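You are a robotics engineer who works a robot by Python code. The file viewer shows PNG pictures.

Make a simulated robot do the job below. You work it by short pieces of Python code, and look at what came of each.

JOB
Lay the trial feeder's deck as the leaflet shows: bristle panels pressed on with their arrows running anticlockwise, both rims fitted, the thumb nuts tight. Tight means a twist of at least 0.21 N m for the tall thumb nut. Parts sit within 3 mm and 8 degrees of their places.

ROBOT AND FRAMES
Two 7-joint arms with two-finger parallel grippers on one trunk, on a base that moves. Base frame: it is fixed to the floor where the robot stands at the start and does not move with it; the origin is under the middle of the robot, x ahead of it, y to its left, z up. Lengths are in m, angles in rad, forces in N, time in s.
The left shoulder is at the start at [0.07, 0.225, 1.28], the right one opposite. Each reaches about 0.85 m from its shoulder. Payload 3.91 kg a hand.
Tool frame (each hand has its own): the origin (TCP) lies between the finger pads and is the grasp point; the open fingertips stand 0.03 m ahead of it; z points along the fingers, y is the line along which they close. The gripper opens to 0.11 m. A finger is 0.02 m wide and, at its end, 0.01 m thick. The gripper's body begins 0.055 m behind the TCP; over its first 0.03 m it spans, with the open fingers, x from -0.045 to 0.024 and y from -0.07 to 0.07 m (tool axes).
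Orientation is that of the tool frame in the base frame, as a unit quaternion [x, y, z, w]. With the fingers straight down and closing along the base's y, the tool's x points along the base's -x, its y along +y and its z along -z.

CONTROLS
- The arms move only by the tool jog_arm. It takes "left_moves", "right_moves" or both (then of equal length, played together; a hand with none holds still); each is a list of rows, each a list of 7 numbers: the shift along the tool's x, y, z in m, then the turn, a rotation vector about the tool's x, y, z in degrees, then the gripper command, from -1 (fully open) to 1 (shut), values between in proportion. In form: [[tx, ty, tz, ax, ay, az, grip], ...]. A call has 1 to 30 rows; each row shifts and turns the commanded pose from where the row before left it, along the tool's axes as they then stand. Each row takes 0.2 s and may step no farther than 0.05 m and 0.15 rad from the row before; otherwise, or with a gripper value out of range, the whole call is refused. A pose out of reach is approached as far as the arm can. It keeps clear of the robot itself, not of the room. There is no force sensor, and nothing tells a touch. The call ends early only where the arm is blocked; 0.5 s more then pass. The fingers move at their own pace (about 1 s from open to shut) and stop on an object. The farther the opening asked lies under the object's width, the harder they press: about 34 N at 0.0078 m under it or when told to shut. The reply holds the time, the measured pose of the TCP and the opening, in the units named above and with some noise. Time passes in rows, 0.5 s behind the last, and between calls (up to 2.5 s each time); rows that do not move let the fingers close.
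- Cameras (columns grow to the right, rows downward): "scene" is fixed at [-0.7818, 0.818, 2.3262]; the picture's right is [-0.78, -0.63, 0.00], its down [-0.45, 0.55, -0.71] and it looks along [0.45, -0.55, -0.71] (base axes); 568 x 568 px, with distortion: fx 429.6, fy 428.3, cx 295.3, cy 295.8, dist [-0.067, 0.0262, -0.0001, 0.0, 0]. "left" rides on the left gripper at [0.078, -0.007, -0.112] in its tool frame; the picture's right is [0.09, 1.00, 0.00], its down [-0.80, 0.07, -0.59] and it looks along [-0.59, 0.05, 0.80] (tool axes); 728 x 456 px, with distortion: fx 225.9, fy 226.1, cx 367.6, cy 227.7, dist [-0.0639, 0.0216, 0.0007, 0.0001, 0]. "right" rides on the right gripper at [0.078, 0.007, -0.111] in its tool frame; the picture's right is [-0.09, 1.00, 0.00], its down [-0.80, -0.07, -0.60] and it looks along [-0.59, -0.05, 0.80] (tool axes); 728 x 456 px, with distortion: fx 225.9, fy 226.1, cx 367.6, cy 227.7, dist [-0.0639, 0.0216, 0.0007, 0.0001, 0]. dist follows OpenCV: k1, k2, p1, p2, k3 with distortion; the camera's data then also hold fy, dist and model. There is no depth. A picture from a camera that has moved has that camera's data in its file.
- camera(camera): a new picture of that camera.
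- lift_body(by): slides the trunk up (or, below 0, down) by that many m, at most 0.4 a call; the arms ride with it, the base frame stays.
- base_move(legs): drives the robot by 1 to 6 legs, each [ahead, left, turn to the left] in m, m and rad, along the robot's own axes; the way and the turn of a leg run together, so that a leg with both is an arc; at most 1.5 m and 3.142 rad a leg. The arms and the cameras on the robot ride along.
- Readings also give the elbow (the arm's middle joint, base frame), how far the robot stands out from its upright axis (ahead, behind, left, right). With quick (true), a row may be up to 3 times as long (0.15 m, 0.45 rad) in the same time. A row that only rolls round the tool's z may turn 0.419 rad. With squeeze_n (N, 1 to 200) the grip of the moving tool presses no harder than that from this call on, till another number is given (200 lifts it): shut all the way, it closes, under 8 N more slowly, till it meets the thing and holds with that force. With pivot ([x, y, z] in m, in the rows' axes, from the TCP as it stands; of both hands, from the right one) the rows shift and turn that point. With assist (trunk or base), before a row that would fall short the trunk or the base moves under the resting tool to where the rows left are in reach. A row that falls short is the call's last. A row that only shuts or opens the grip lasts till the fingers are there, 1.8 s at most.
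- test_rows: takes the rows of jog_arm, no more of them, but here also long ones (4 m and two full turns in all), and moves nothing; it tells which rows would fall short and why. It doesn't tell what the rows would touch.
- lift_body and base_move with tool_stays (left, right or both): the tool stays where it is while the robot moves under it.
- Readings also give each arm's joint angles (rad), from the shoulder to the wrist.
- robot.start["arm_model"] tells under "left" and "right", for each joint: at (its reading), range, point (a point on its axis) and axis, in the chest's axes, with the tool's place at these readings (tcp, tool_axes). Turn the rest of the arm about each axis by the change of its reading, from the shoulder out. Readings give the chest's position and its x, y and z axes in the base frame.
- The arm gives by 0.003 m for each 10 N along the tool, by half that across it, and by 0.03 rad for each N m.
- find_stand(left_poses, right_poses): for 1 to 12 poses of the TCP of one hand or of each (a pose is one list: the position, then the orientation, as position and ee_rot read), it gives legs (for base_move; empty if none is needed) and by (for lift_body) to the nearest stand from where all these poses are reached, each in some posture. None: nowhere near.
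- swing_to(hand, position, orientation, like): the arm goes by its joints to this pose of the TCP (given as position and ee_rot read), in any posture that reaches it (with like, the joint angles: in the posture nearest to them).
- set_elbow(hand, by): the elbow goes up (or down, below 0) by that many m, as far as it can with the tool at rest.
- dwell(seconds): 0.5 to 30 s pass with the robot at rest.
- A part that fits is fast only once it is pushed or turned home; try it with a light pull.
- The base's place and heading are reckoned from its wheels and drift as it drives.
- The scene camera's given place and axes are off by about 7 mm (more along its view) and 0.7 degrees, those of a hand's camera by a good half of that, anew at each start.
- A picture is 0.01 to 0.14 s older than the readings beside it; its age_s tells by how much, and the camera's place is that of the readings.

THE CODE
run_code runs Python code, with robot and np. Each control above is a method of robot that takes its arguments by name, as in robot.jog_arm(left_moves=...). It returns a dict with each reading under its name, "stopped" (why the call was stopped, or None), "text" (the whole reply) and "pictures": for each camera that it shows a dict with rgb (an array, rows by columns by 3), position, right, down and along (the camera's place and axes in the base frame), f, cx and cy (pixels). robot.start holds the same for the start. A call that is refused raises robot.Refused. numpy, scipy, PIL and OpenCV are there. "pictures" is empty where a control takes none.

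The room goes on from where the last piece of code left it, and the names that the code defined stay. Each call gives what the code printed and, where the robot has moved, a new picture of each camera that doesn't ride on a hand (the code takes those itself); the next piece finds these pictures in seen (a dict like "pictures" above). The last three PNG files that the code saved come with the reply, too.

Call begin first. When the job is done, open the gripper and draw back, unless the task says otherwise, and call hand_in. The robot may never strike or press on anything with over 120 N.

Request:
begin()

```text
The code runs in /workdir/runs/start0.
clock: 0.0
left_position: [0.5361, 0.243, 1.1882]
left_ee_rot: [0.0, 1.0, 0.0, 0.0]
left_gripper_width: 0.1099
left_joint angles: [2.342, 0.567, -2.225, 1.477, -1.463, 0.639, 2.3]
left_elbow: [0.2653, 0.372, 1.4509]
right_position: [0.4204, -0.1424, 1.1122]
right_ee_rot: [0.001, 1.0, 0.0, -0.002]
right_gripper_width: 0.1096
right_joint angles: [2.08, 0.691, -1.834, 2.03, -1.461, 0.375, 2.878]
right_elbow: [0.2856, -0.3997, 1.3926]
trunk travel left (down, up): [-0.775, 0.165]
robot x, y, heading: [0.0021, -0.0004, -0.003]
stands out: [0.588, 0.265, 0.455, 0.471]
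chest position: [0.0056, -0.0003, 1.2802]
chest axes: [[1.0, 0.0, -0.0043], [0.0, 1.0, -0.0002], [0.0043, 0.0002, 1.0]]
at 0 s; pictures: scene
```

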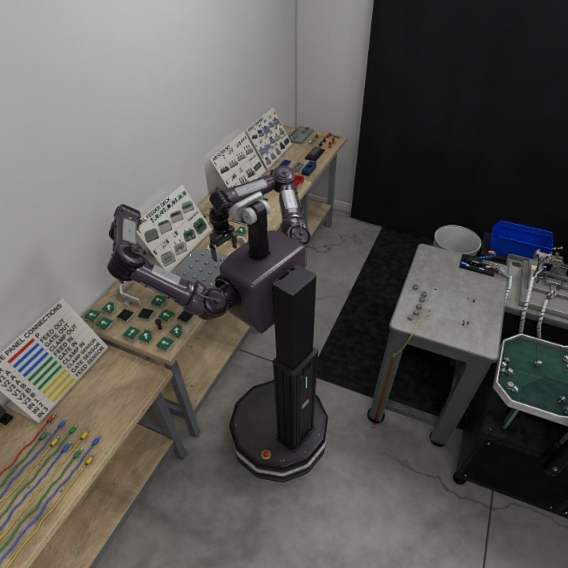

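```python
from PIL import Image
import cv2
def save(p,name,s=2):
    im=Image.fromarray(p['rgb']); im=im.resize((im.width*s,im.height*s),Image.LANCZOS); im.save(name)
l=robot.camera(camera='left'); r=robot.camera(camera='right')
print(l['text'])
save(l['pictures']['left'],'l.png'); save(r['pictures']['right'],'r.png')
sc=robot.start['pictures']['scene']
Image.fromarray(sc['rgb'][100:400,50:350]).resize((1200,1200),Image.LANCZOS).save('s.png')
print({k:v for k,v in l['pictures']['left'].items() if k!='rgb'})
print(robot.start['arm_model'])
print(robot.start.keys())
```

```text
taken
{'position': array([0.4568, 0.2368, 1.3021]), 'right': array([-8.88e-02,  9.96e-01, -6.00e-04]), 'down': array([0.801 , 0.0717, 0.5943]), 'along': array([ 0.592 ,  0.0522, -0.8043]), 'f': 225.9, 'cx': 367.6, 'cy': 227.7, 'fy': 226.1, 'dist': array([-0.0639,  0.0216,  0.0007,  0.0001,  0.    ]), 'model': 'radial', 'age_s': 0.064}
{'left': {'at': [2.34153, 0.56776, -2.22582, 1.4769, -1.46224, 0.63844, 2.30122], 'range': [[-1.15192, 2.96706], [-0.40143, 2.56563], [-2.56563, 2.56563], [0.03491, 2.51327], [-1.46608, 1.46608], [-2.00713, 2.00713], [-3.00197, 3.00197]], 'point': [[0.0645, 0.1548, 0.0005], [0.0645, 0.2248, 0.0005], [0.1187, 0.2732, 0.0536], [0.2598, 0.3727, 0.1748], [0.4939, 0.2093, 0.1637], [0.5242, 0.2426, 0.1037], [0.5247, 0.2426, 0.0487]], 'axis': [[0.0, -1.0, -0.0002], [-0.6997, -0.0001, 0.7144], [-0.6023, -0.5377, -0.59], [0.3209, 0.5137, -0.7957], [-0.5311, -0.598, -0.6003], [-0.7448, 0.6673, -0.0057], [-0.0078, -0.0002, 1.0]], 'slides': [False, False, False, False, False, False, False], 'tcp': [0.5257, 0.2427, -0.0863], 'tool_axes': [[-1.0, 0.0001, -0.0078], [0.0001, 1.0, 0.0002], [0.0078, 0.0002, -1.0]]}, 'right': {'at': [2.07991, 0.69045, -1.83382, 2.02912, -1.46154, 0.3749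, 2.87857], 'range': [[-1.15192, 2.96706], [-0.40143, 2.56563], [-2.56563, 2.56563], [0.03491, 2.51327], [-1.46608, 1.46608], [-2.00713, 2.00713], [-3.00197, 3.00197]], 'point': [[0.0645, -0.1552, 0.0004], [0.0645, -0.2252, 0.0004], [0.125, -0.2826, 0.0345], [0.2792, -0.4014, 0.1155], [0.3821, -0.1357, 0.0946], [0.4091, -0.1429, 0.025], [0.4095, -0.1429, -0.03]], 'axis': [[0.0, -1.0, -0.0002], [0.4912, 0.0002, -0.871], [0.6715, -0.637, 0.3786], [-0.3301, 0.2003, 0.9225], [0.8957, -0.2419, 0.373], [0.2601, 0.9656, 0.0016], [0.0076, -0.0004, -1.0]], 'slides': [False, False, False, False, False, False, False], 'tcp': [0.4105, -0.1429, -0.165], 'tool_axes': [[-1.0, 0.0002, -0.0076], [0.0002, 1.0, -0.0004], [0.0076, -0.0004, -1.0]]}}
dict_keys(['stopped', 'text', 'clock', 'left_position', 'left_ee_rot', 'left_gripper_width', 'left_joint angles', 'left_elbow', 'right_position', 'right_ee_rot', 'right_gripper_width', 'right_joint angles', 'right_elbow', 'trunk travel left (down, up)', 'robot x, y, heading', 'stands out', 'chest position', 'chest axes', 'pictures', 'arm_model'])
at 0 s; pictures: l.png, r.png, s.png
```

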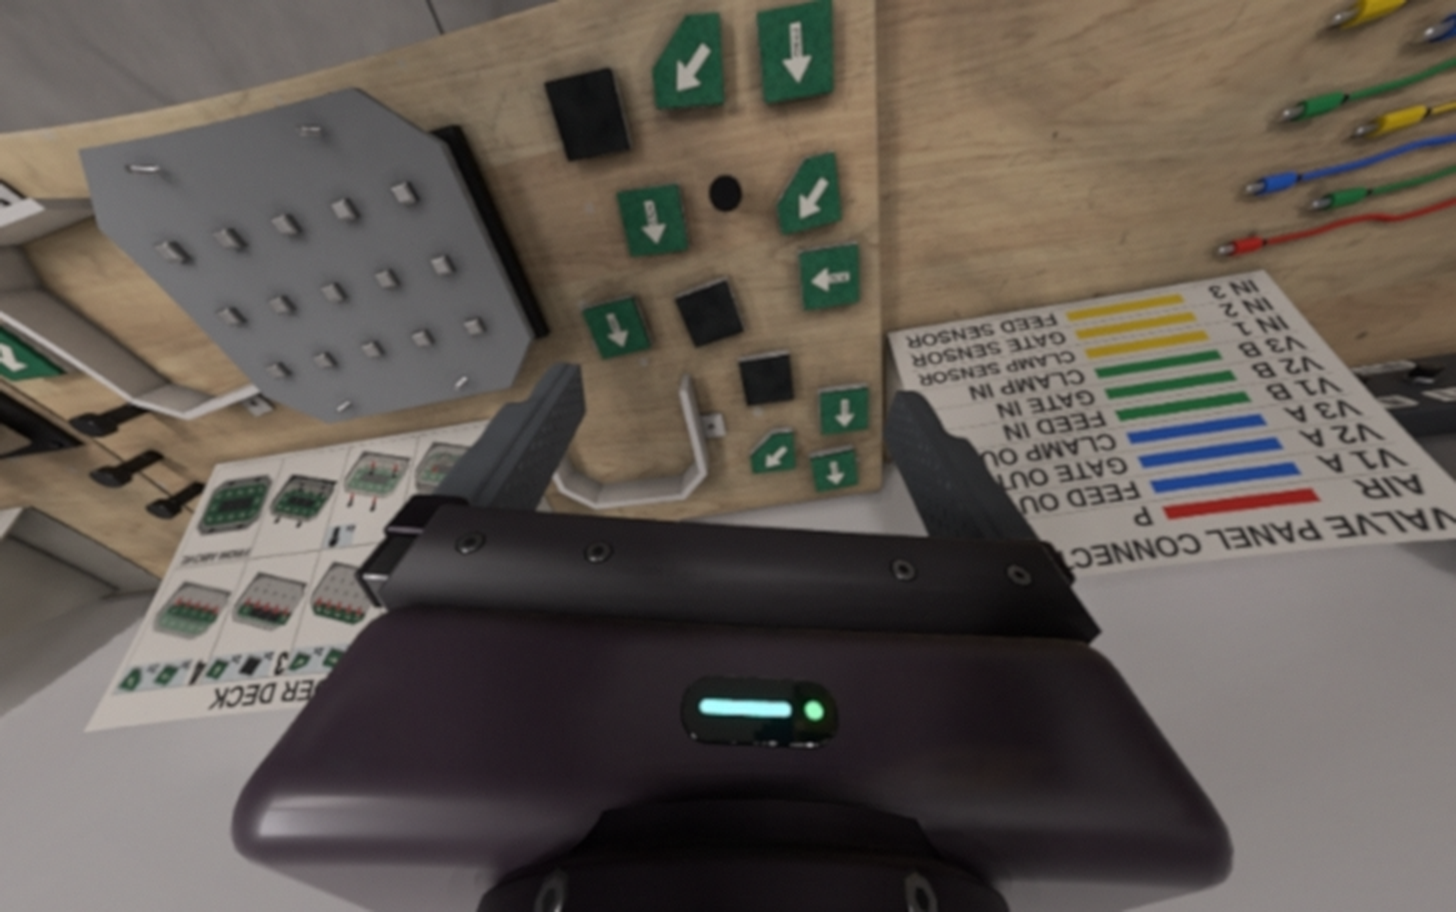

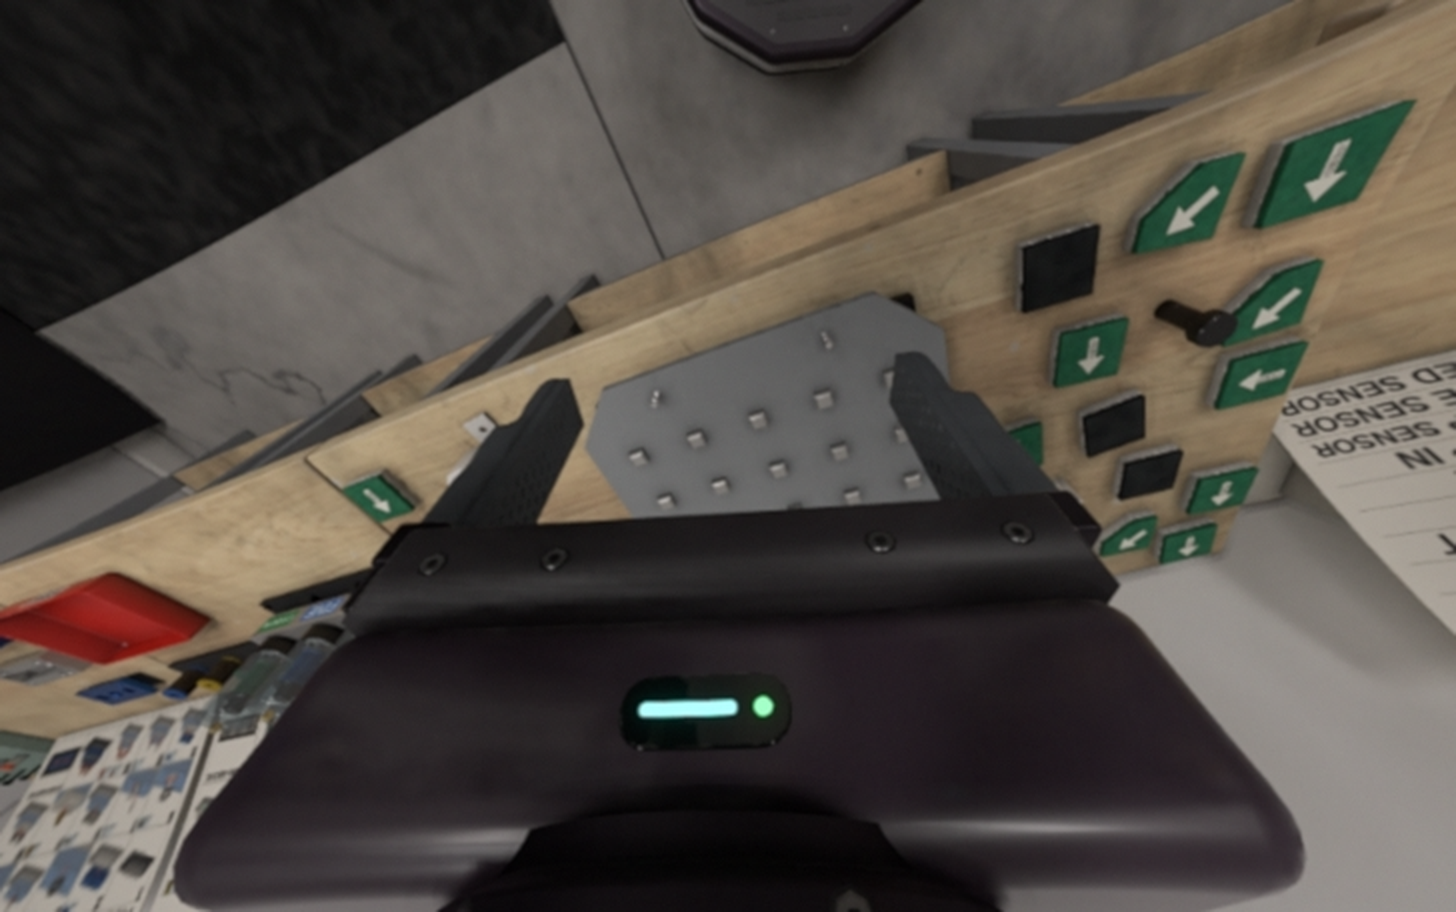

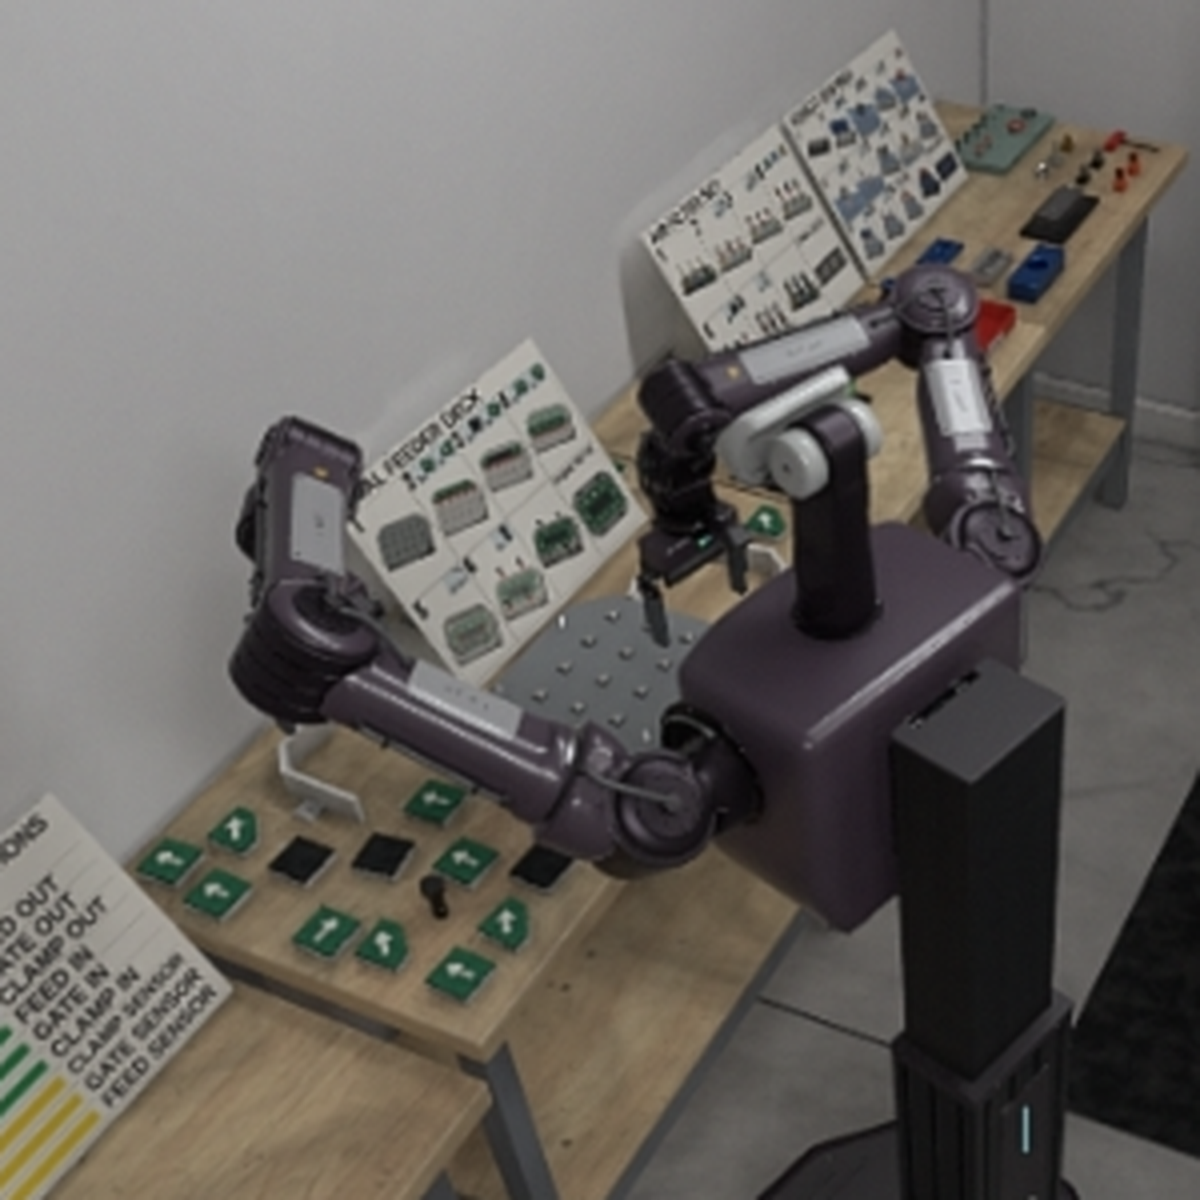

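```python
from scipy.spatial.transform import Rotation as Rot
import pickle, time
def Kd(p):
    return np.array([[p['f'],0,p['cx']],[0,p.get('fy',p['f']),p['cy']],[0,0,1.]]), np.array(p['dist'],float)
def Rc(p):
    R=np.array([p['right'],p['down'],p['along']],float).T
    U,_,Vt=np.linalg.svd(R); return U@Vt
def ray(p,uv):
    K,d=Kd(p); uv=np.array(uv,float).reshape(-1,1,2)
    n=cv2.undistortPointsIter(uv,K,d,None,None,(cv2.TERM_CRITERIA_COUNT|cv2.TERM_CRITERIA_EPS,50,1e-9)).reshape(-1,2)
    v=np.c_[n,np.ones(len(n))]@Rc(p).T
    return v/np.linalg.norm(v,axis=1,keepdims=True)
def onz(p,uv,z):
    v=ray(p,uv); c=np.array(p['position']); t=(z-c[2])/v[:,2]
    return (c+v*t[:,None]).squeeze()
def proj(p,X):
    X=np.array(X,float).reshape(-1,3); K,d=Kd(p)
    c=(X-np.array(p['position']))@Rc(p)
    x=c[:,0]/c[:,2]; y=c[:,1]/c[:,2]; r2=x*x+y*y
    k=1+d[0]*r2+d[1]*r2*r2+d[4]*r2**3
    xd=x*k+2*d[2]*x*y+d[3]*(r2+2*x*x); yd=y*k+d[2]*(r2+2*y*y)+2*d[3]*x*y
    uv=np.c_[K[0,0]*xd+K[0,2],K[1,1]*yd+K[1,2]]
    uv[c[:,2]<=0]=-1e4
    return uv
def tri(obs):
    A=np.zeros((3,3)); b=np.zeros(3)
    for p,uv in obs:
        v=ray(p,uv)[0]; M=np.eye(3)-np.outer(v,v); A+=M; b+=M@np.array(p['position'])
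    X=np.linalg.solve(A,b)
    return X,[np.round(proj(p,X)[0]-uv,1) for p,uv in obs]
L0=l['pictures']['left']; R0=r['pictures']['right']
np.set_printoptions(precision=4,suppress=True,linewidth=160)
for a,b in [((797,82),(1314,198)),((654,243),(1087,374)),((811,279),(1240,384)),((844,428),(1217,508)),((403,192),(824+65,379)),((345,210),(824,399)),((172,251),(639,457)),((725,192),(1216,328)),((357,89),(874,293)),((81,152),(605,388))]:
    print(tri([(L0,np.array(a)/2-.25),(R0,np.array(b)/2-.25)]))
```

```text
(array([0.4185, 0.2816, 0.8554]), [array([ 0.4, -1. ]), array([-1.1,  1.1])])
(array([0.5484, 0.1693, 0.8564]), [array([ 0.1, -0.2]), array([-0.1,  0.2])])
(array([0.5686, 0.3185, 0.8581]), [array([-0.2,  0.4]), array([ 0.3, -0.4])])
(array([0.7346, 0.389 , 0.856 ]), [array([-0.3,  0.5]), array([ 0.3, -0.6])])
(array([ 0.5168, -0.0268,  0.8967]), [array([-0.1,  0.3]), array([ 0.1, -0.3])])
(array([ 0.5323, -0.079 ,  0.8965]), [array([ 0.2, -0.5]), array([-0.2,  0.5])])
(array([ 0.5793, -0.2449,  0.8934]), [array([ 0.2, -0.3]), array([-0.1,  0.4])])
(array([0.4977, 0.2318, 0.8888]), [array([ 0.2, -0.5]), array([-0.3,  0.4])])
(array([ 0.4512, -0.0426,  0.888 ]), [array([ 0.1, -1. ]), array([-0.3,  0.9])])
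(array([ 0.5128, -0.2611,  0.8884]), [array([ 0.8, -2.2]), array([-0.5,  2.1])])
at 0 s; pictures: none, as the robot has not moved
```

```python
from PIL import ImageDraw
def ortho(p,c,size,z,res=0.001,ang=0.,name=None,grid=0.05,axes=None):
    # top view; up = direction ang (rad from +x), left = +y side
    if np.isscalar(size): size=(size,size)
    W=int(size[0]/res); H=int(size[1]/res)
    u=np.array([np.cos(ang),np.sin(ang),0]); rt=np.array([np.sin(ang),-np.cos(ang),0])
    C=np.array([c[0],c[1],z])
    if axes is not None: rt,u=axes
    jj,ii=np.meshgrid(np.arange(W)-(W-1)/2,np.arange(H)-(H-1)/2)
    X=C+jj[...,None]*res*rt-ii[...,None]*res*u
    uv=proj(p,X.reshape(-1,3)).reshape(H,W,2).astype(np.float32)
    im=cv2.remap(p['rgb'],uv[...,0],uv[...,1],cv2.INTER_CUBIC)
    if name:
        I=Image.fromarray(im); d=ImageDraw.Draw(I)
        if grid and ang==0 and axes is None:
            for x in np.arange(np.ceil((c[0]-size[1]/2)/grid)*grid,c[0]+size[1]/2,grid):
                i=(H-1)/2-(x-c[0])/res; d.line([(0,i),(12,i)],fill=(255,255,0)); d.text((14,i-5),'%.3f'%x,fill=(255,255,0))
                for y in np.arange(np.ceil((c[1]-size[0]/2)/grid)*grid,c[1]+size[0]/2,grid):
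                    j=(W-1)/2-(y-c[1])/res; d.line([(j-3,i),(j+3,i)],fill=(255,0,0)); d.line([(j,i-3),(j,i+3)],fill=(255,0,0))
            for y in np.arange(np.ceil((c[1]-size[0]/2)/grid)*grid,c[1]+size[0]/2,grid):
                j=(W-1)/2-(y-c[1])/res; d.text((j-14,2),'%.3f'%y,fill=(255,255,0))
        I.save(name)
    return im
ortho(L0,(0.65,0.0),(1.1,0.7),0.856,0.0008,name='o1.png')
ortho(sc,(0.65,0.0),(1.3,0.8),0.856,0.001,name='o2.png')
```

```text
at 0 s; pictures: o1.png, o2.png
```

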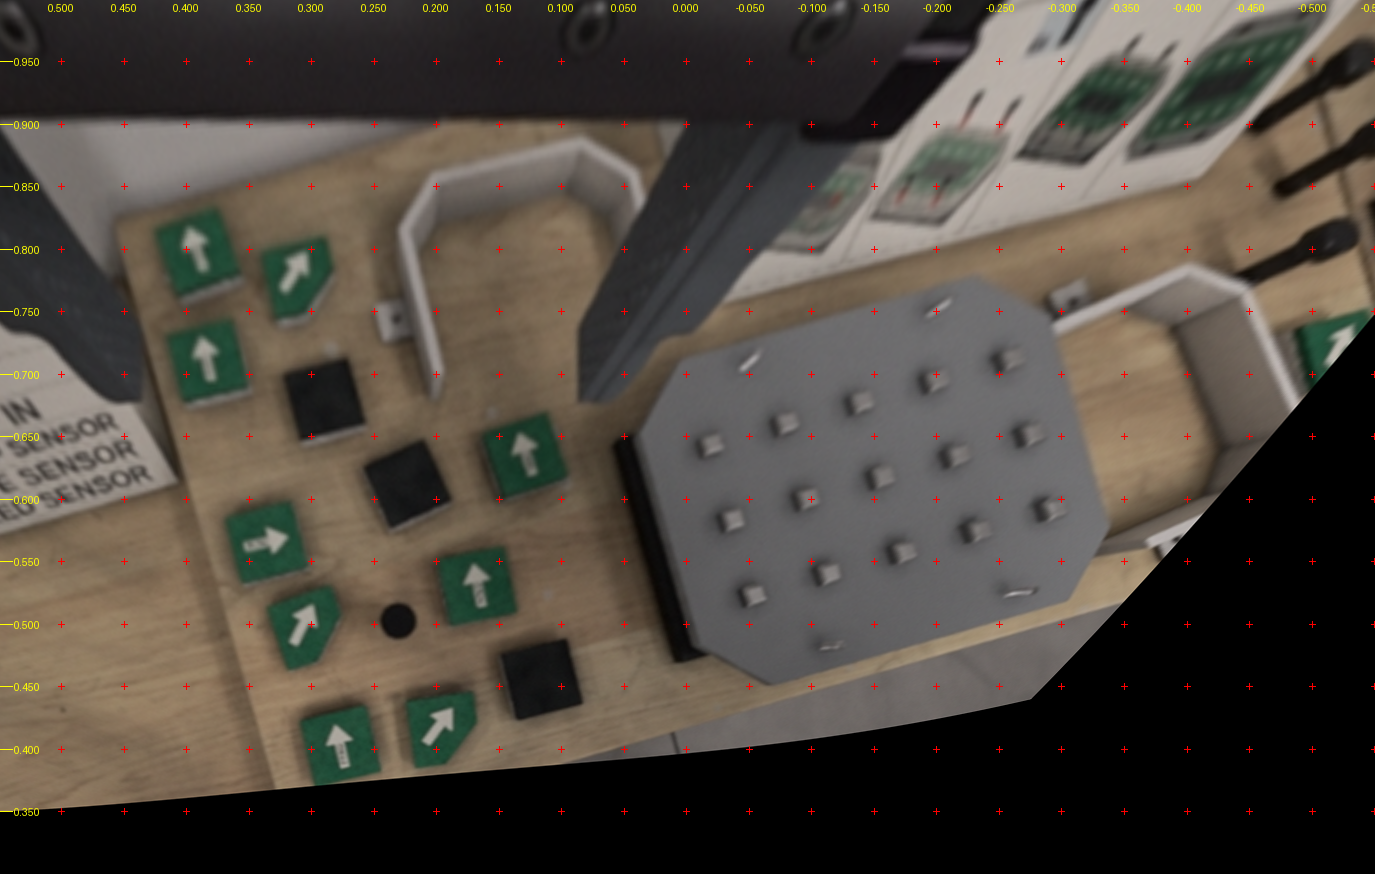

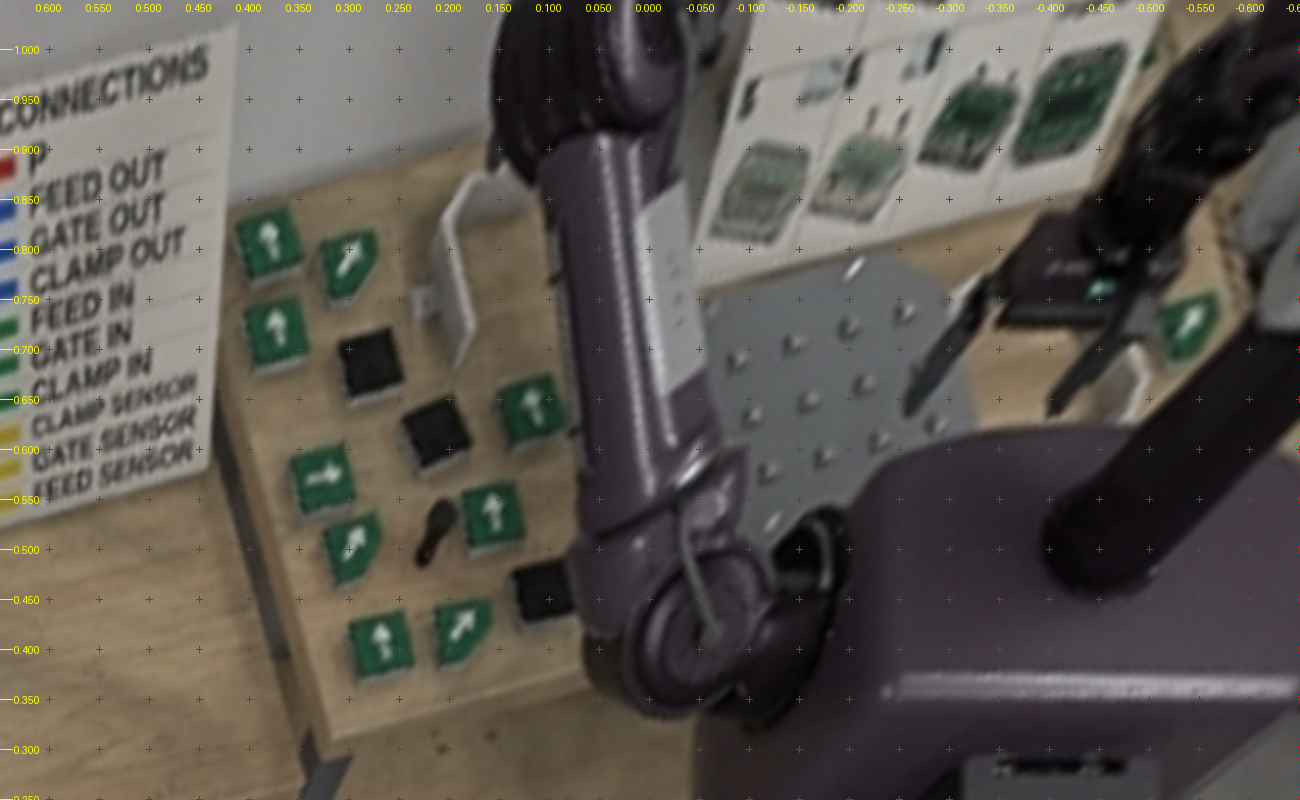

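```python
f=lambda a:np.array(a)/4+np.array([50,100])-.375
print(tri([(L0,np.array((87,729))/2),(sc,f((530,338)))]))
print(tri([(L0,np.array((215,464))/2),(sc,f((648,520)))]))
print(onz(sc,f((478,690)),0.85))
S={'last':robot.start}
G={'left':-1.,'right':-1.}
def upd(r):
    if 'left_position' in r: S['last']=r
    return r
def pose(h):
    r=S['last']; return np.array(r[h+'_position'],float),Rot.from_quat(r[h+'_ee_rot'])
DOWN=Rot.from_quat([0,1,0,0])
def ori(yaw=0,tilt=0,roll=0):
    # yaw deg about world z; tilt>0: fingers point forward (away from camera side)
    return Rot.from_euler('z',yaw,degrees=True)*Rot.from_euler('y',-tilt,degrees=True)*Rot.from_euler('x',roll,degrees=True)*DOWN
def mkrows(p0,R0,p1,R1,g,step=0.04,astep=0.13,n=None):
    p0=np.array(p0,float);p1=np.array(p1,float)
    rv=(R0.inv()*R1).as_rotvec()
    a=np.linalg.norm(rv)
    if n is None: n=max(1,int(np.ceil(np.linalg.norm(p1-p0)/step)),int(np.ceil(a/astep)))
    rows=[];R=R0
    for i in range(n):
        d=R.inv().apply((p1-p0)/n)
        rows.append([*map(float,d),*map(float,np.degrees(rv/n)),float(g)])
        R=R*Rot.from_rotvec(rv/n)
    return rows
p,R=pose('right')
rows=mkrows(p,R,[0.66,-0.25,1.16],ori(16,35),-1)
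t=robot.test_rows(right_moves=rows); print(t)
```

```text
(array([ 1.0443, -0.4239,  1.0905]), [array([-0.1, -0.5]), array([-0.2, -0.1])])
(array([ 0.889 , -0.4575,  0.8263]), [array([-0.6,  0.8]), array([0.1, 0.4])])
[ 0.7654 -0.0472  0.85  ]
{'stopped': None, 'text': 'every row is in reach', 'every row is in reach': '', 'pictures': {}}
at 0 s; pictures: scene
```

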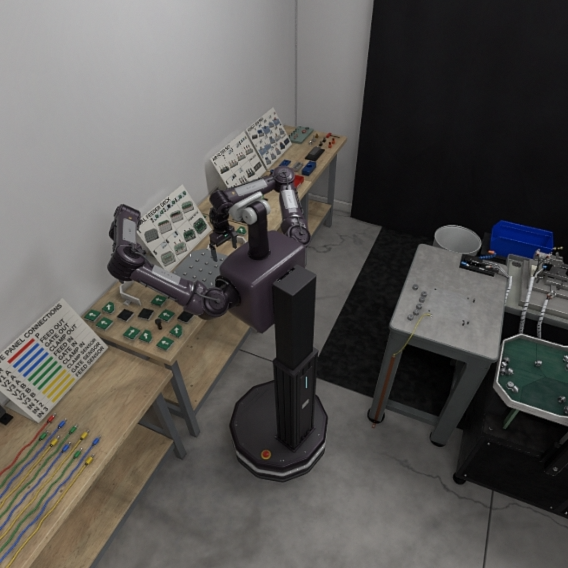

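```python
def jog(h,rows,**kw):
    r=robot.jog_arm(**{h+'_moves':rows},**kw); upd(r); G[h]=rows[-1][6]
    if r['stopped']: print('STOPPED',r['stopped'])
    return r
def goto(h,p1,R1=None,g=None,step=0.04,astep=0.13,**kw):
    p0,R0=pose(h)
    if R1 is None: R1=R0
    if g is None: g=G[h]
    rows=mkrows(p0,R0,p1,R1,g,step,astep)
    for i in range(0,len(rows),30):
        r=jog(h,rows[i:i+30],**kw)
        if r['stopped']: break
    p,R=pose(h)
    print(h,'at',p,'err mm',np.round((p-np.array(p1))*1000,1),'rot',np.round(np.degrees((R*R1.inv()).as_rotvec()),2),'w',r[h+'_gripper_width'],'t',r['clock'])
    return r
PICS=[]
def cam(h,name=None,s=2):
    r=robot.camera(camera=h); p=r['pictures'][h]
    if h!='scene':
        p['tcp']=pose(h); p['hand']=h
    PICS.append(p)
    if name:
        im=Image.fromarray(p['rgb'] if h=='scene' else p['rgb'][::-1,::-1]); im.resize((im.width*s,im.height*s),Image.LANCZOS).save(name)
    return p
r=goto('right',[0.74,-0.25,1.13],ori(16,35))
print(r['text']); print(r['pictures'].keys())
P1=cam('right','r.png')
```

```text
right at [ 0.7389 -0.2469  1.1309] err mm [-1.1  3.1  0.9] rot [-0.21 -0.21  0.45] w 0.1096 t 2.9
clock: 2.9
left_position: [0.5365, 0.2428, 1.1881]
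left_ee_rot: [0.0, 1.0, 0.0, -0.001]
left_gripper_width: 0.1099
left_joint angles: [2.34, 0.572, -2.225, 1.484, -1.461, 0.635, 2.304]
left_elbow: [0.265, 0.3746, 1.4548]
right_position: [0.7389, -0.2469, 1.1309]
right_ee_rot: [-0.137, 0.943, 0.041, 0.299]
right_gripper_width: 0.1096
right_joint angles: [1.972, 0.592, -2.112, 1.141, -0.81, 0.227, 1.981]
right_elbow: [0.3111, -0.3773, 1.3753]
right joints allow a turn about the tool's z of: [1.396, -5.236]
trunk travel left (down, up): [-0.775, 0.165]
robot x, y, heading: [0.0021, -0.0004, -0.003]
stands out: [0.782, 0.265, 0.455, 0.456]
chest position: [0.0067, -0.0002, 1.2816]
chest axes: [[1.0, 0.0, -0.0052], [0.0, 1.0, 0.0001], [0.0052, -0.0001, 1.0]]
dict_keys([])
at 3 s; pictures: scene, r.png
```

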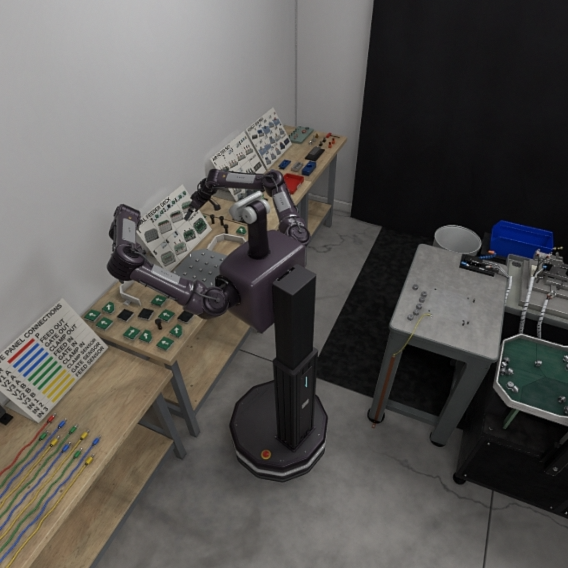

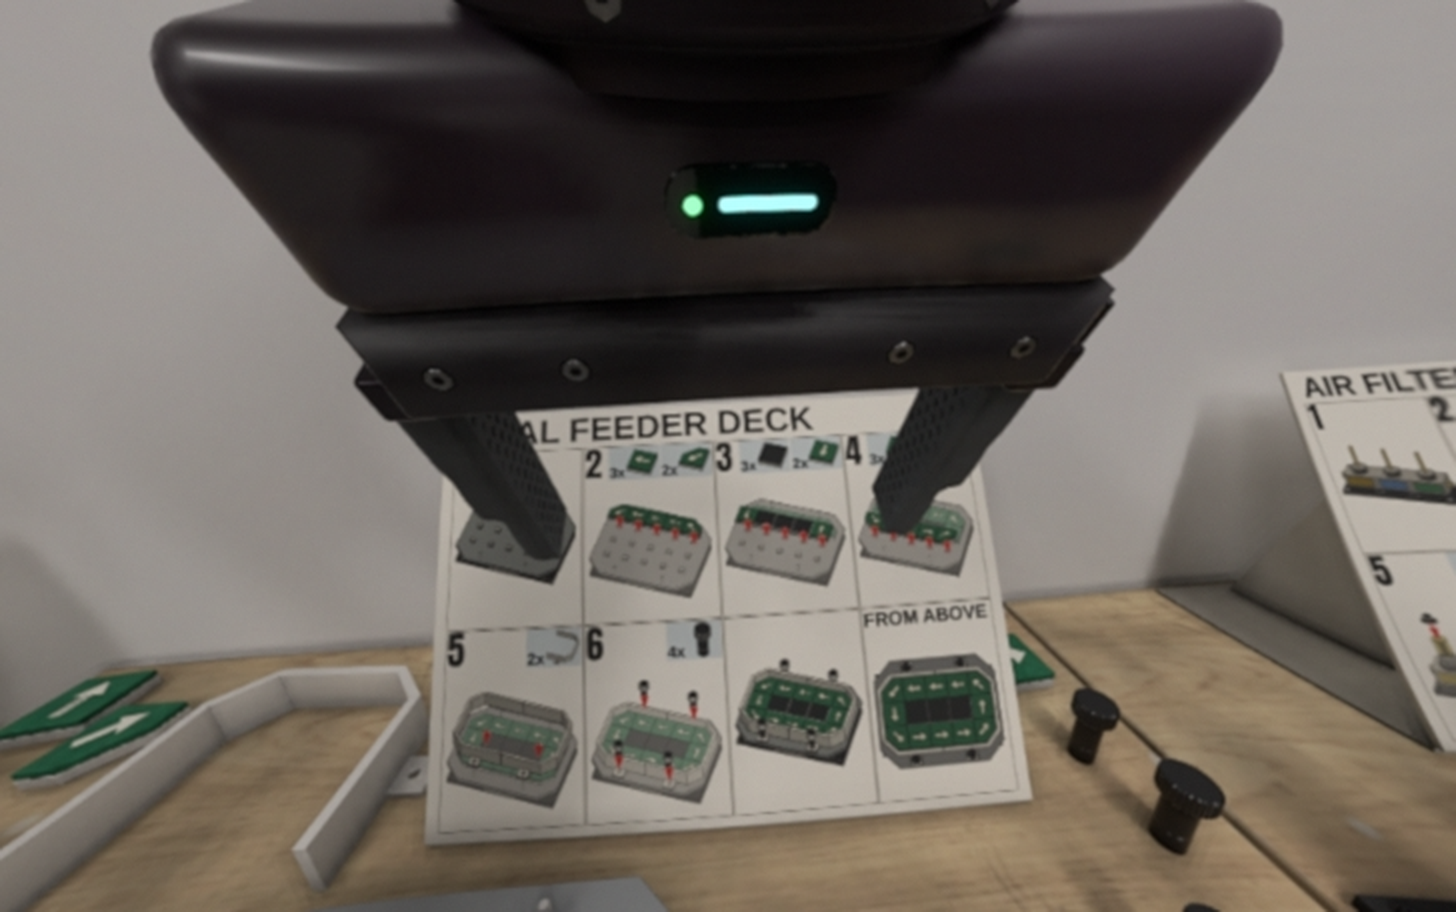

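```python
def raw(xy,s=2):
    xy=np.array(xy,float); return np.array([727,455])-((xy+.5)/s-.5)
print(onz(P1,raw([(425,843),(1031,798)]),0.846))
print(tri([(P1,raw((1031,798))),(L0,np.array((215,464))/2-.25)]))
print(tri([(P1,raw((988,599))),(L0,np.array((170,563))/2-.25)]))
print(tri([(P1,raw((1094,708))),(L0,np.array((163,508))/2-.25)]))
print(tri([(P1,raw((1190,785))),(L0,np.array((110,475))/2-.25)]))
r=goto('right',[0.78,-0.28,1.12],ori(16,45))
P2=cam('right','r.png')
```

```text
[[ 0.76   -0.027   0.846 ]
 [ 0.8634 -0.4312  0.846 ]]
(array([ 0.8712, -0.4348,  0.8388]), [array([0.5, 1.7]), array([-0.1, -0.7])])
(array([ 0.9285, -0.4063,  0.9612]), [array([-0. , -0.6]), array([-0.2,  0.4])])
(array([ 0.92  , -0.4908,  0.8788]), [array([0.3, 1.2]), array([ 0.1, -0.6])])
(array([ 0.8682, -0.5183,  0.8763]), [array([0.5, 0.9]), array([-0. , -0.4])])
right at [ 0.7785 -0.2816  1.1207] err mm [-1.5 -1.6  0.7] rot [ 0.1  -0.2  -0.55] w 0.1096 t 4.0
at 4 s; pictures: scene, r.png
```

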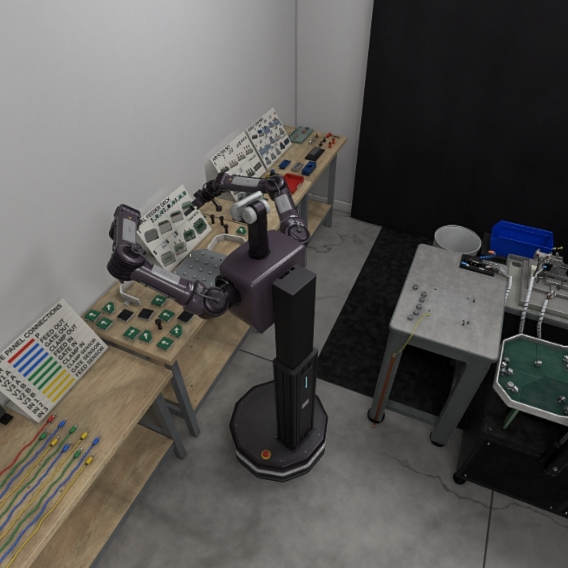

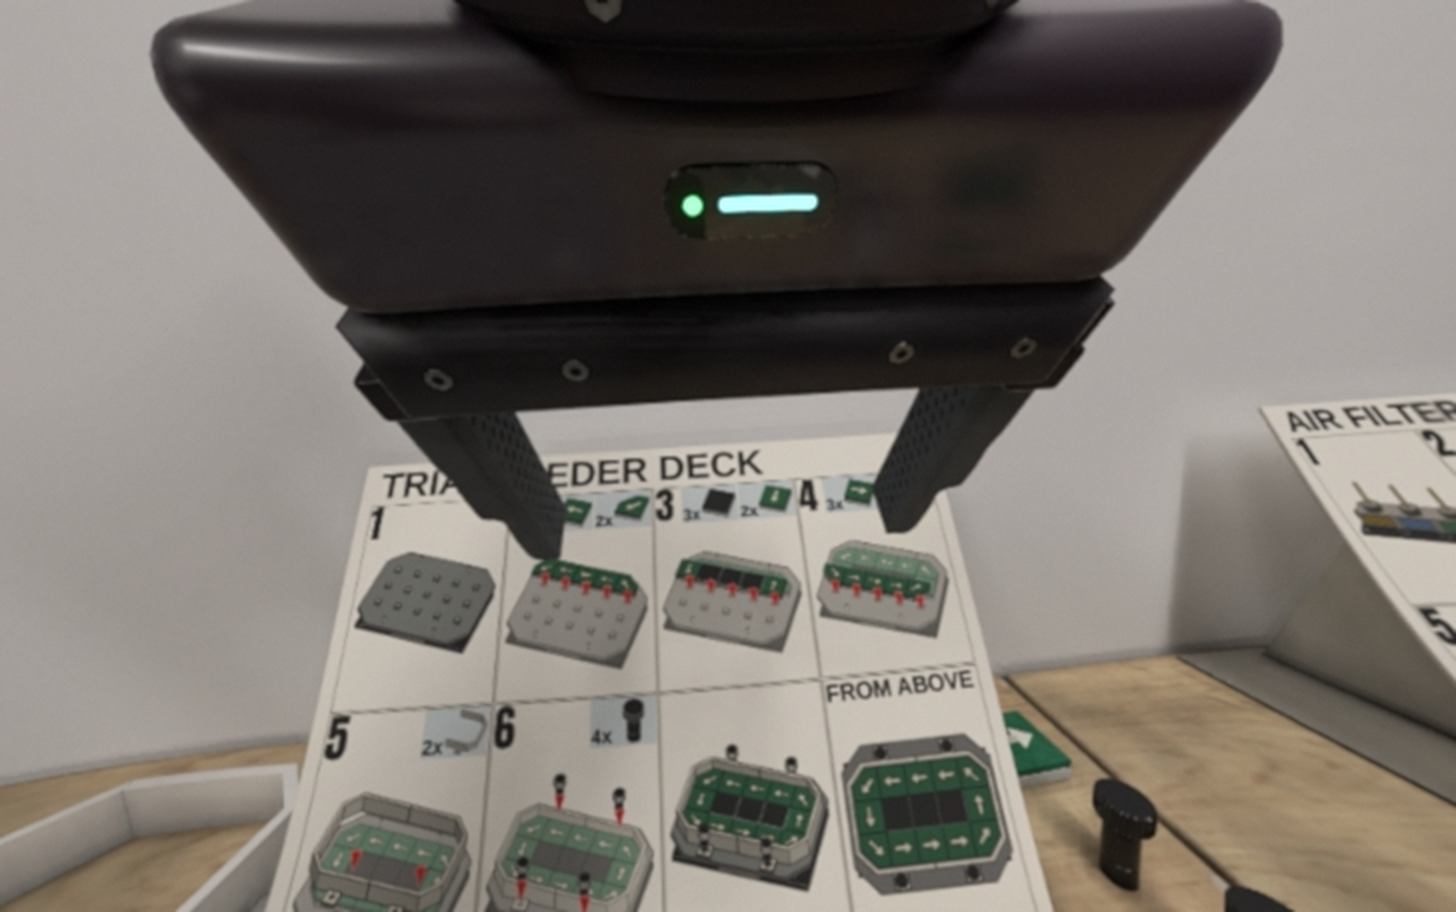

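```python
LO=np.array([0.765,-0.03,0.842]); a=np.radians(14.5)
Lu=np.array([np.sin(a),-np.cos(a),0]); Lf=np.array([np.cos(a),np.sin(a),0])
Lv=0.47*Lf+np.array([0,0,0.883]); Ln=-0.883*Lf+np.array([0,0,0.47])
def leaf(p,u,v,w,h,name,res=0.00025):
    c=LO+u*Lu+v*Lv
    ortho(p,c,(w,h),c[2],res,name=name,axes=(Lu,Lv))
goto('right',LO+0.32*Lu+0.15*Lv+0.09*Ln,ori(14.5,30))
P3=cam('right'); leaf(P3,0.31,0.08,0.25,0.18,'a.png')
goto('right',LO+0.11*Lu+0.15*Lv+0.09*Ln,ori(14.5,30))
P4=cam('right'); leaf(P4,0.11,0.08,0.25,0.18,'b.png')
leaf(P2,0.21,0.19,0.44,0.18,'c.png',0.0003)
```

```text
right at [ 0.8224 -0.3218  1.0514] err mm [-14.   20.3  34.7] rot [ 1.57 -4.91  0.64] w 0.1096 t 5.3
right at [ 0.7821 -0.139   1.017 ] err mm [-1.8 -0.3  0.3] rot [-0.28 -0.18 -0.07] w 0.1096 t 7.0
at 7 s; pictures: scene, a.png, b.png, c.png
```

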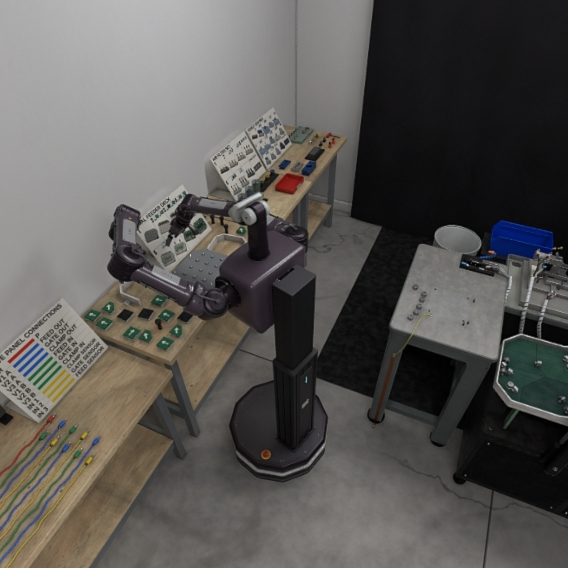

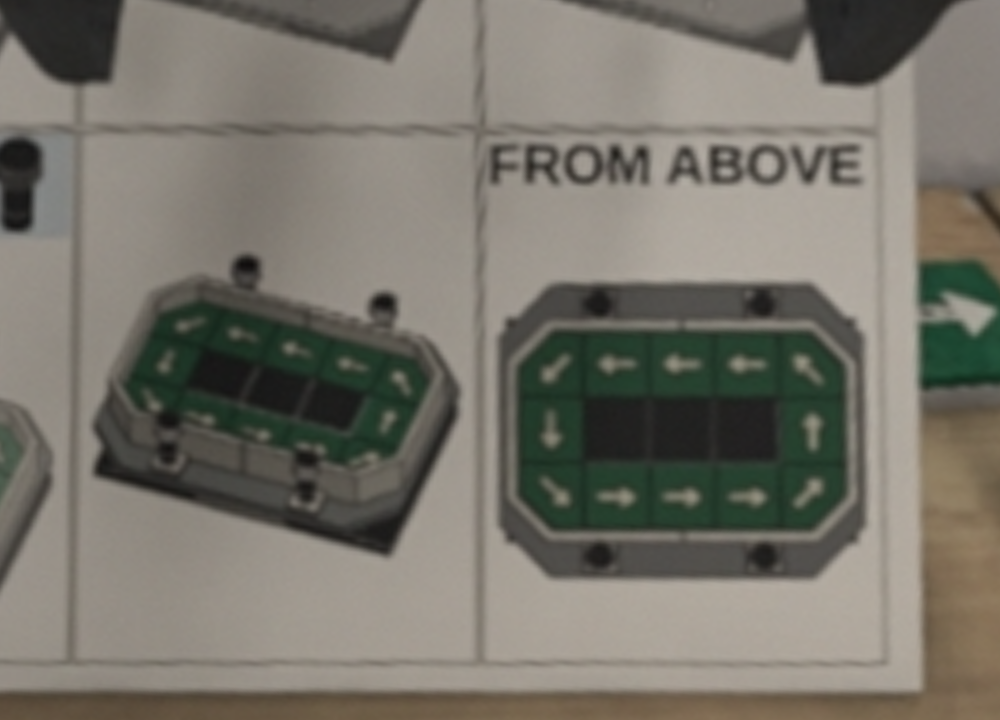

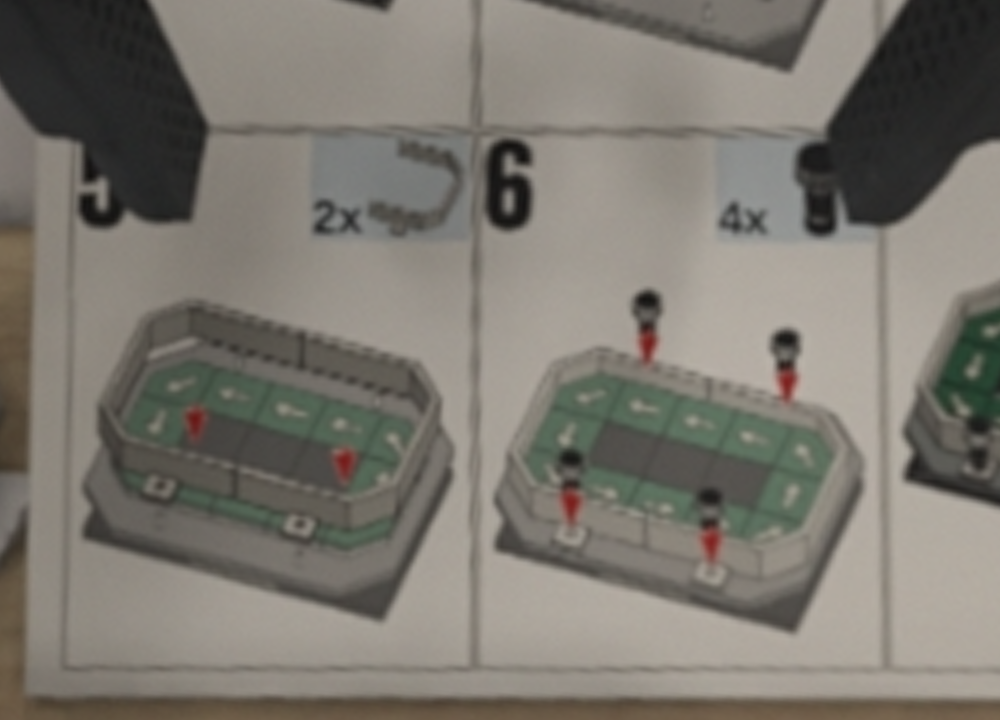

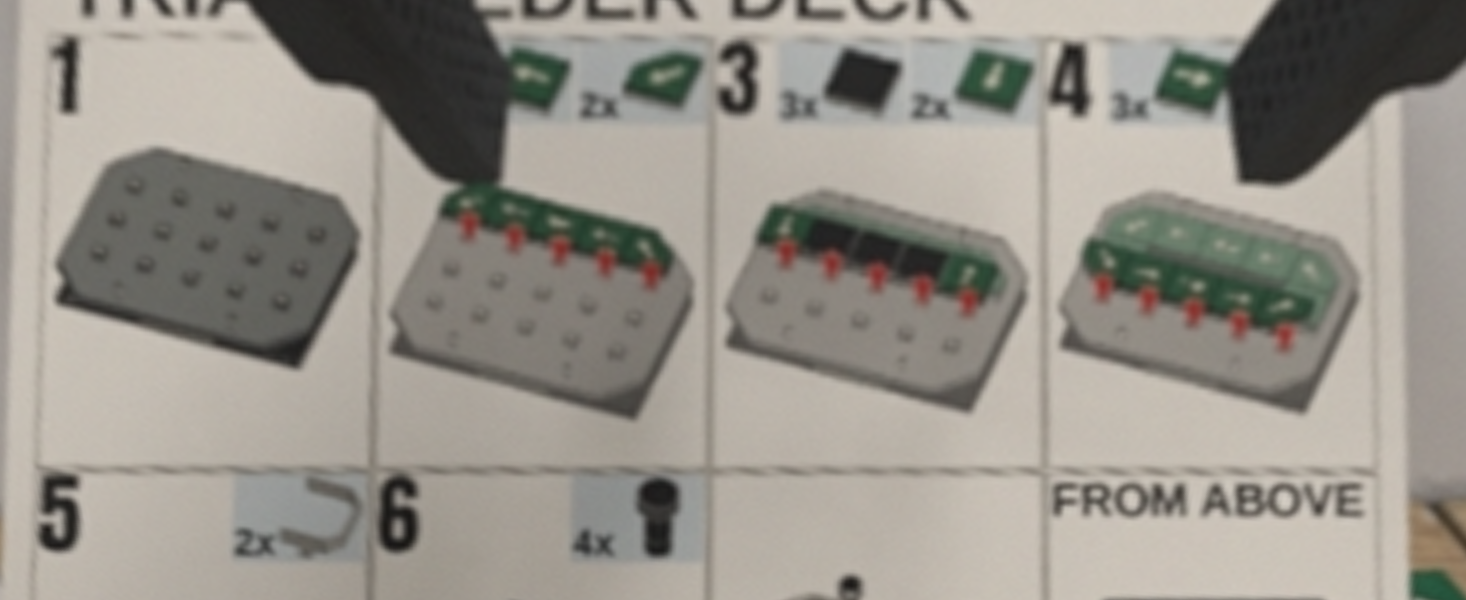

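```python
def goto(h,p1,R1=None,g=None,step=0.04,astep=0.13,quiet=False,**kw):
    p0,R0=pose(h)
    if R1 is None: R1=R0
    if g is None: g=G[h]
    rows=mkrows(p0,R0,p1,R1,g,step,astep)
    for i in range(0,len(rows),30):
        r=jog(h,rows[i:i+30],**kw)
        if r['stopped']: break
    p,R=pose(h); e=(p-np.array(p1))*1000
    if not quiet: print(h,'at',p,'err mm',np.round(e,1),'rot',np.round(np.degrees((R*R1.inv()).as_rotvec()),2),'w',r[h+'_gripper_width'],'t',r['clock'])
    if np.linalg.norm(e)>6: print(r['text'])
    return r
goto('right',[0.70,-0.17,1.10],ori(14.5,20))
goto('right',[0.66,-0.48,1.15],ori(10,10))
P5=cam('right','r.png')
ortho(P5,(0.8,-0.45),(0.8,0.7),0.856,0.0007,name='o1.png')
```

```text
right at [ 0.6969 -0.171   1.0995] err mm [-3.1 -1.  -0.5] rot [ 0.16 -0.06 -0.12] w 0.1096 t 8.2
right at [ 0.665  -0.4532  1.1467] err mm [ 5.  26.8 -3.3] rot [ 0.07 -0.83  0.6 ] w 0.1096 t 10.4
clock: 10.4
left_position: [0.5356, 0.2421, 1.1876]
left_ee_rot: [0.0, 1.0, 0.0, -0.001]
left_gripper_width: 0.1099
left_joint angles: [2.344, 0.571, -2.227, 1.482, -1.461, 0.639, 2.304]
left_elbow: [0.262, 0.3747, 1.4546]
right_position: [0.665, -0.4532, 1.1467]
right_ee_rot: [-0.092, 0.991, 0.008, 0.094]
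right_gripper_width: 0.1096
right_joint angles: [1.927, 0.429, -2.515, 0.4, -1.328, 0.892, 1.393]
right_elbow: [0.3368, -0.3418, 1.3645]
right hand out of reach, approached as far as the arm can: row 8 (row 8: joint 3 at its end (1 is at the shoulder); short by 0.029 m and 0.017 rad)
right joints allow a turn about the tool's z of: [1.571, -4.363]
trunk travel left (down, up): [-0.775, 0.165]
robot x, y, heading: [0.0021, -0.0004, -0.003]
stands out: [0.7, 0.265, 0.454, 0.527]
chest position: [0.0064, 0.0014, 1.28]
chest axes: [[1.0, 0.0, -0.005], [0.0, 1.0, 0.0005], [0.005, -0.0005, 1.0]]
at 10 s; pictures: scene, r.png, o1.png
```

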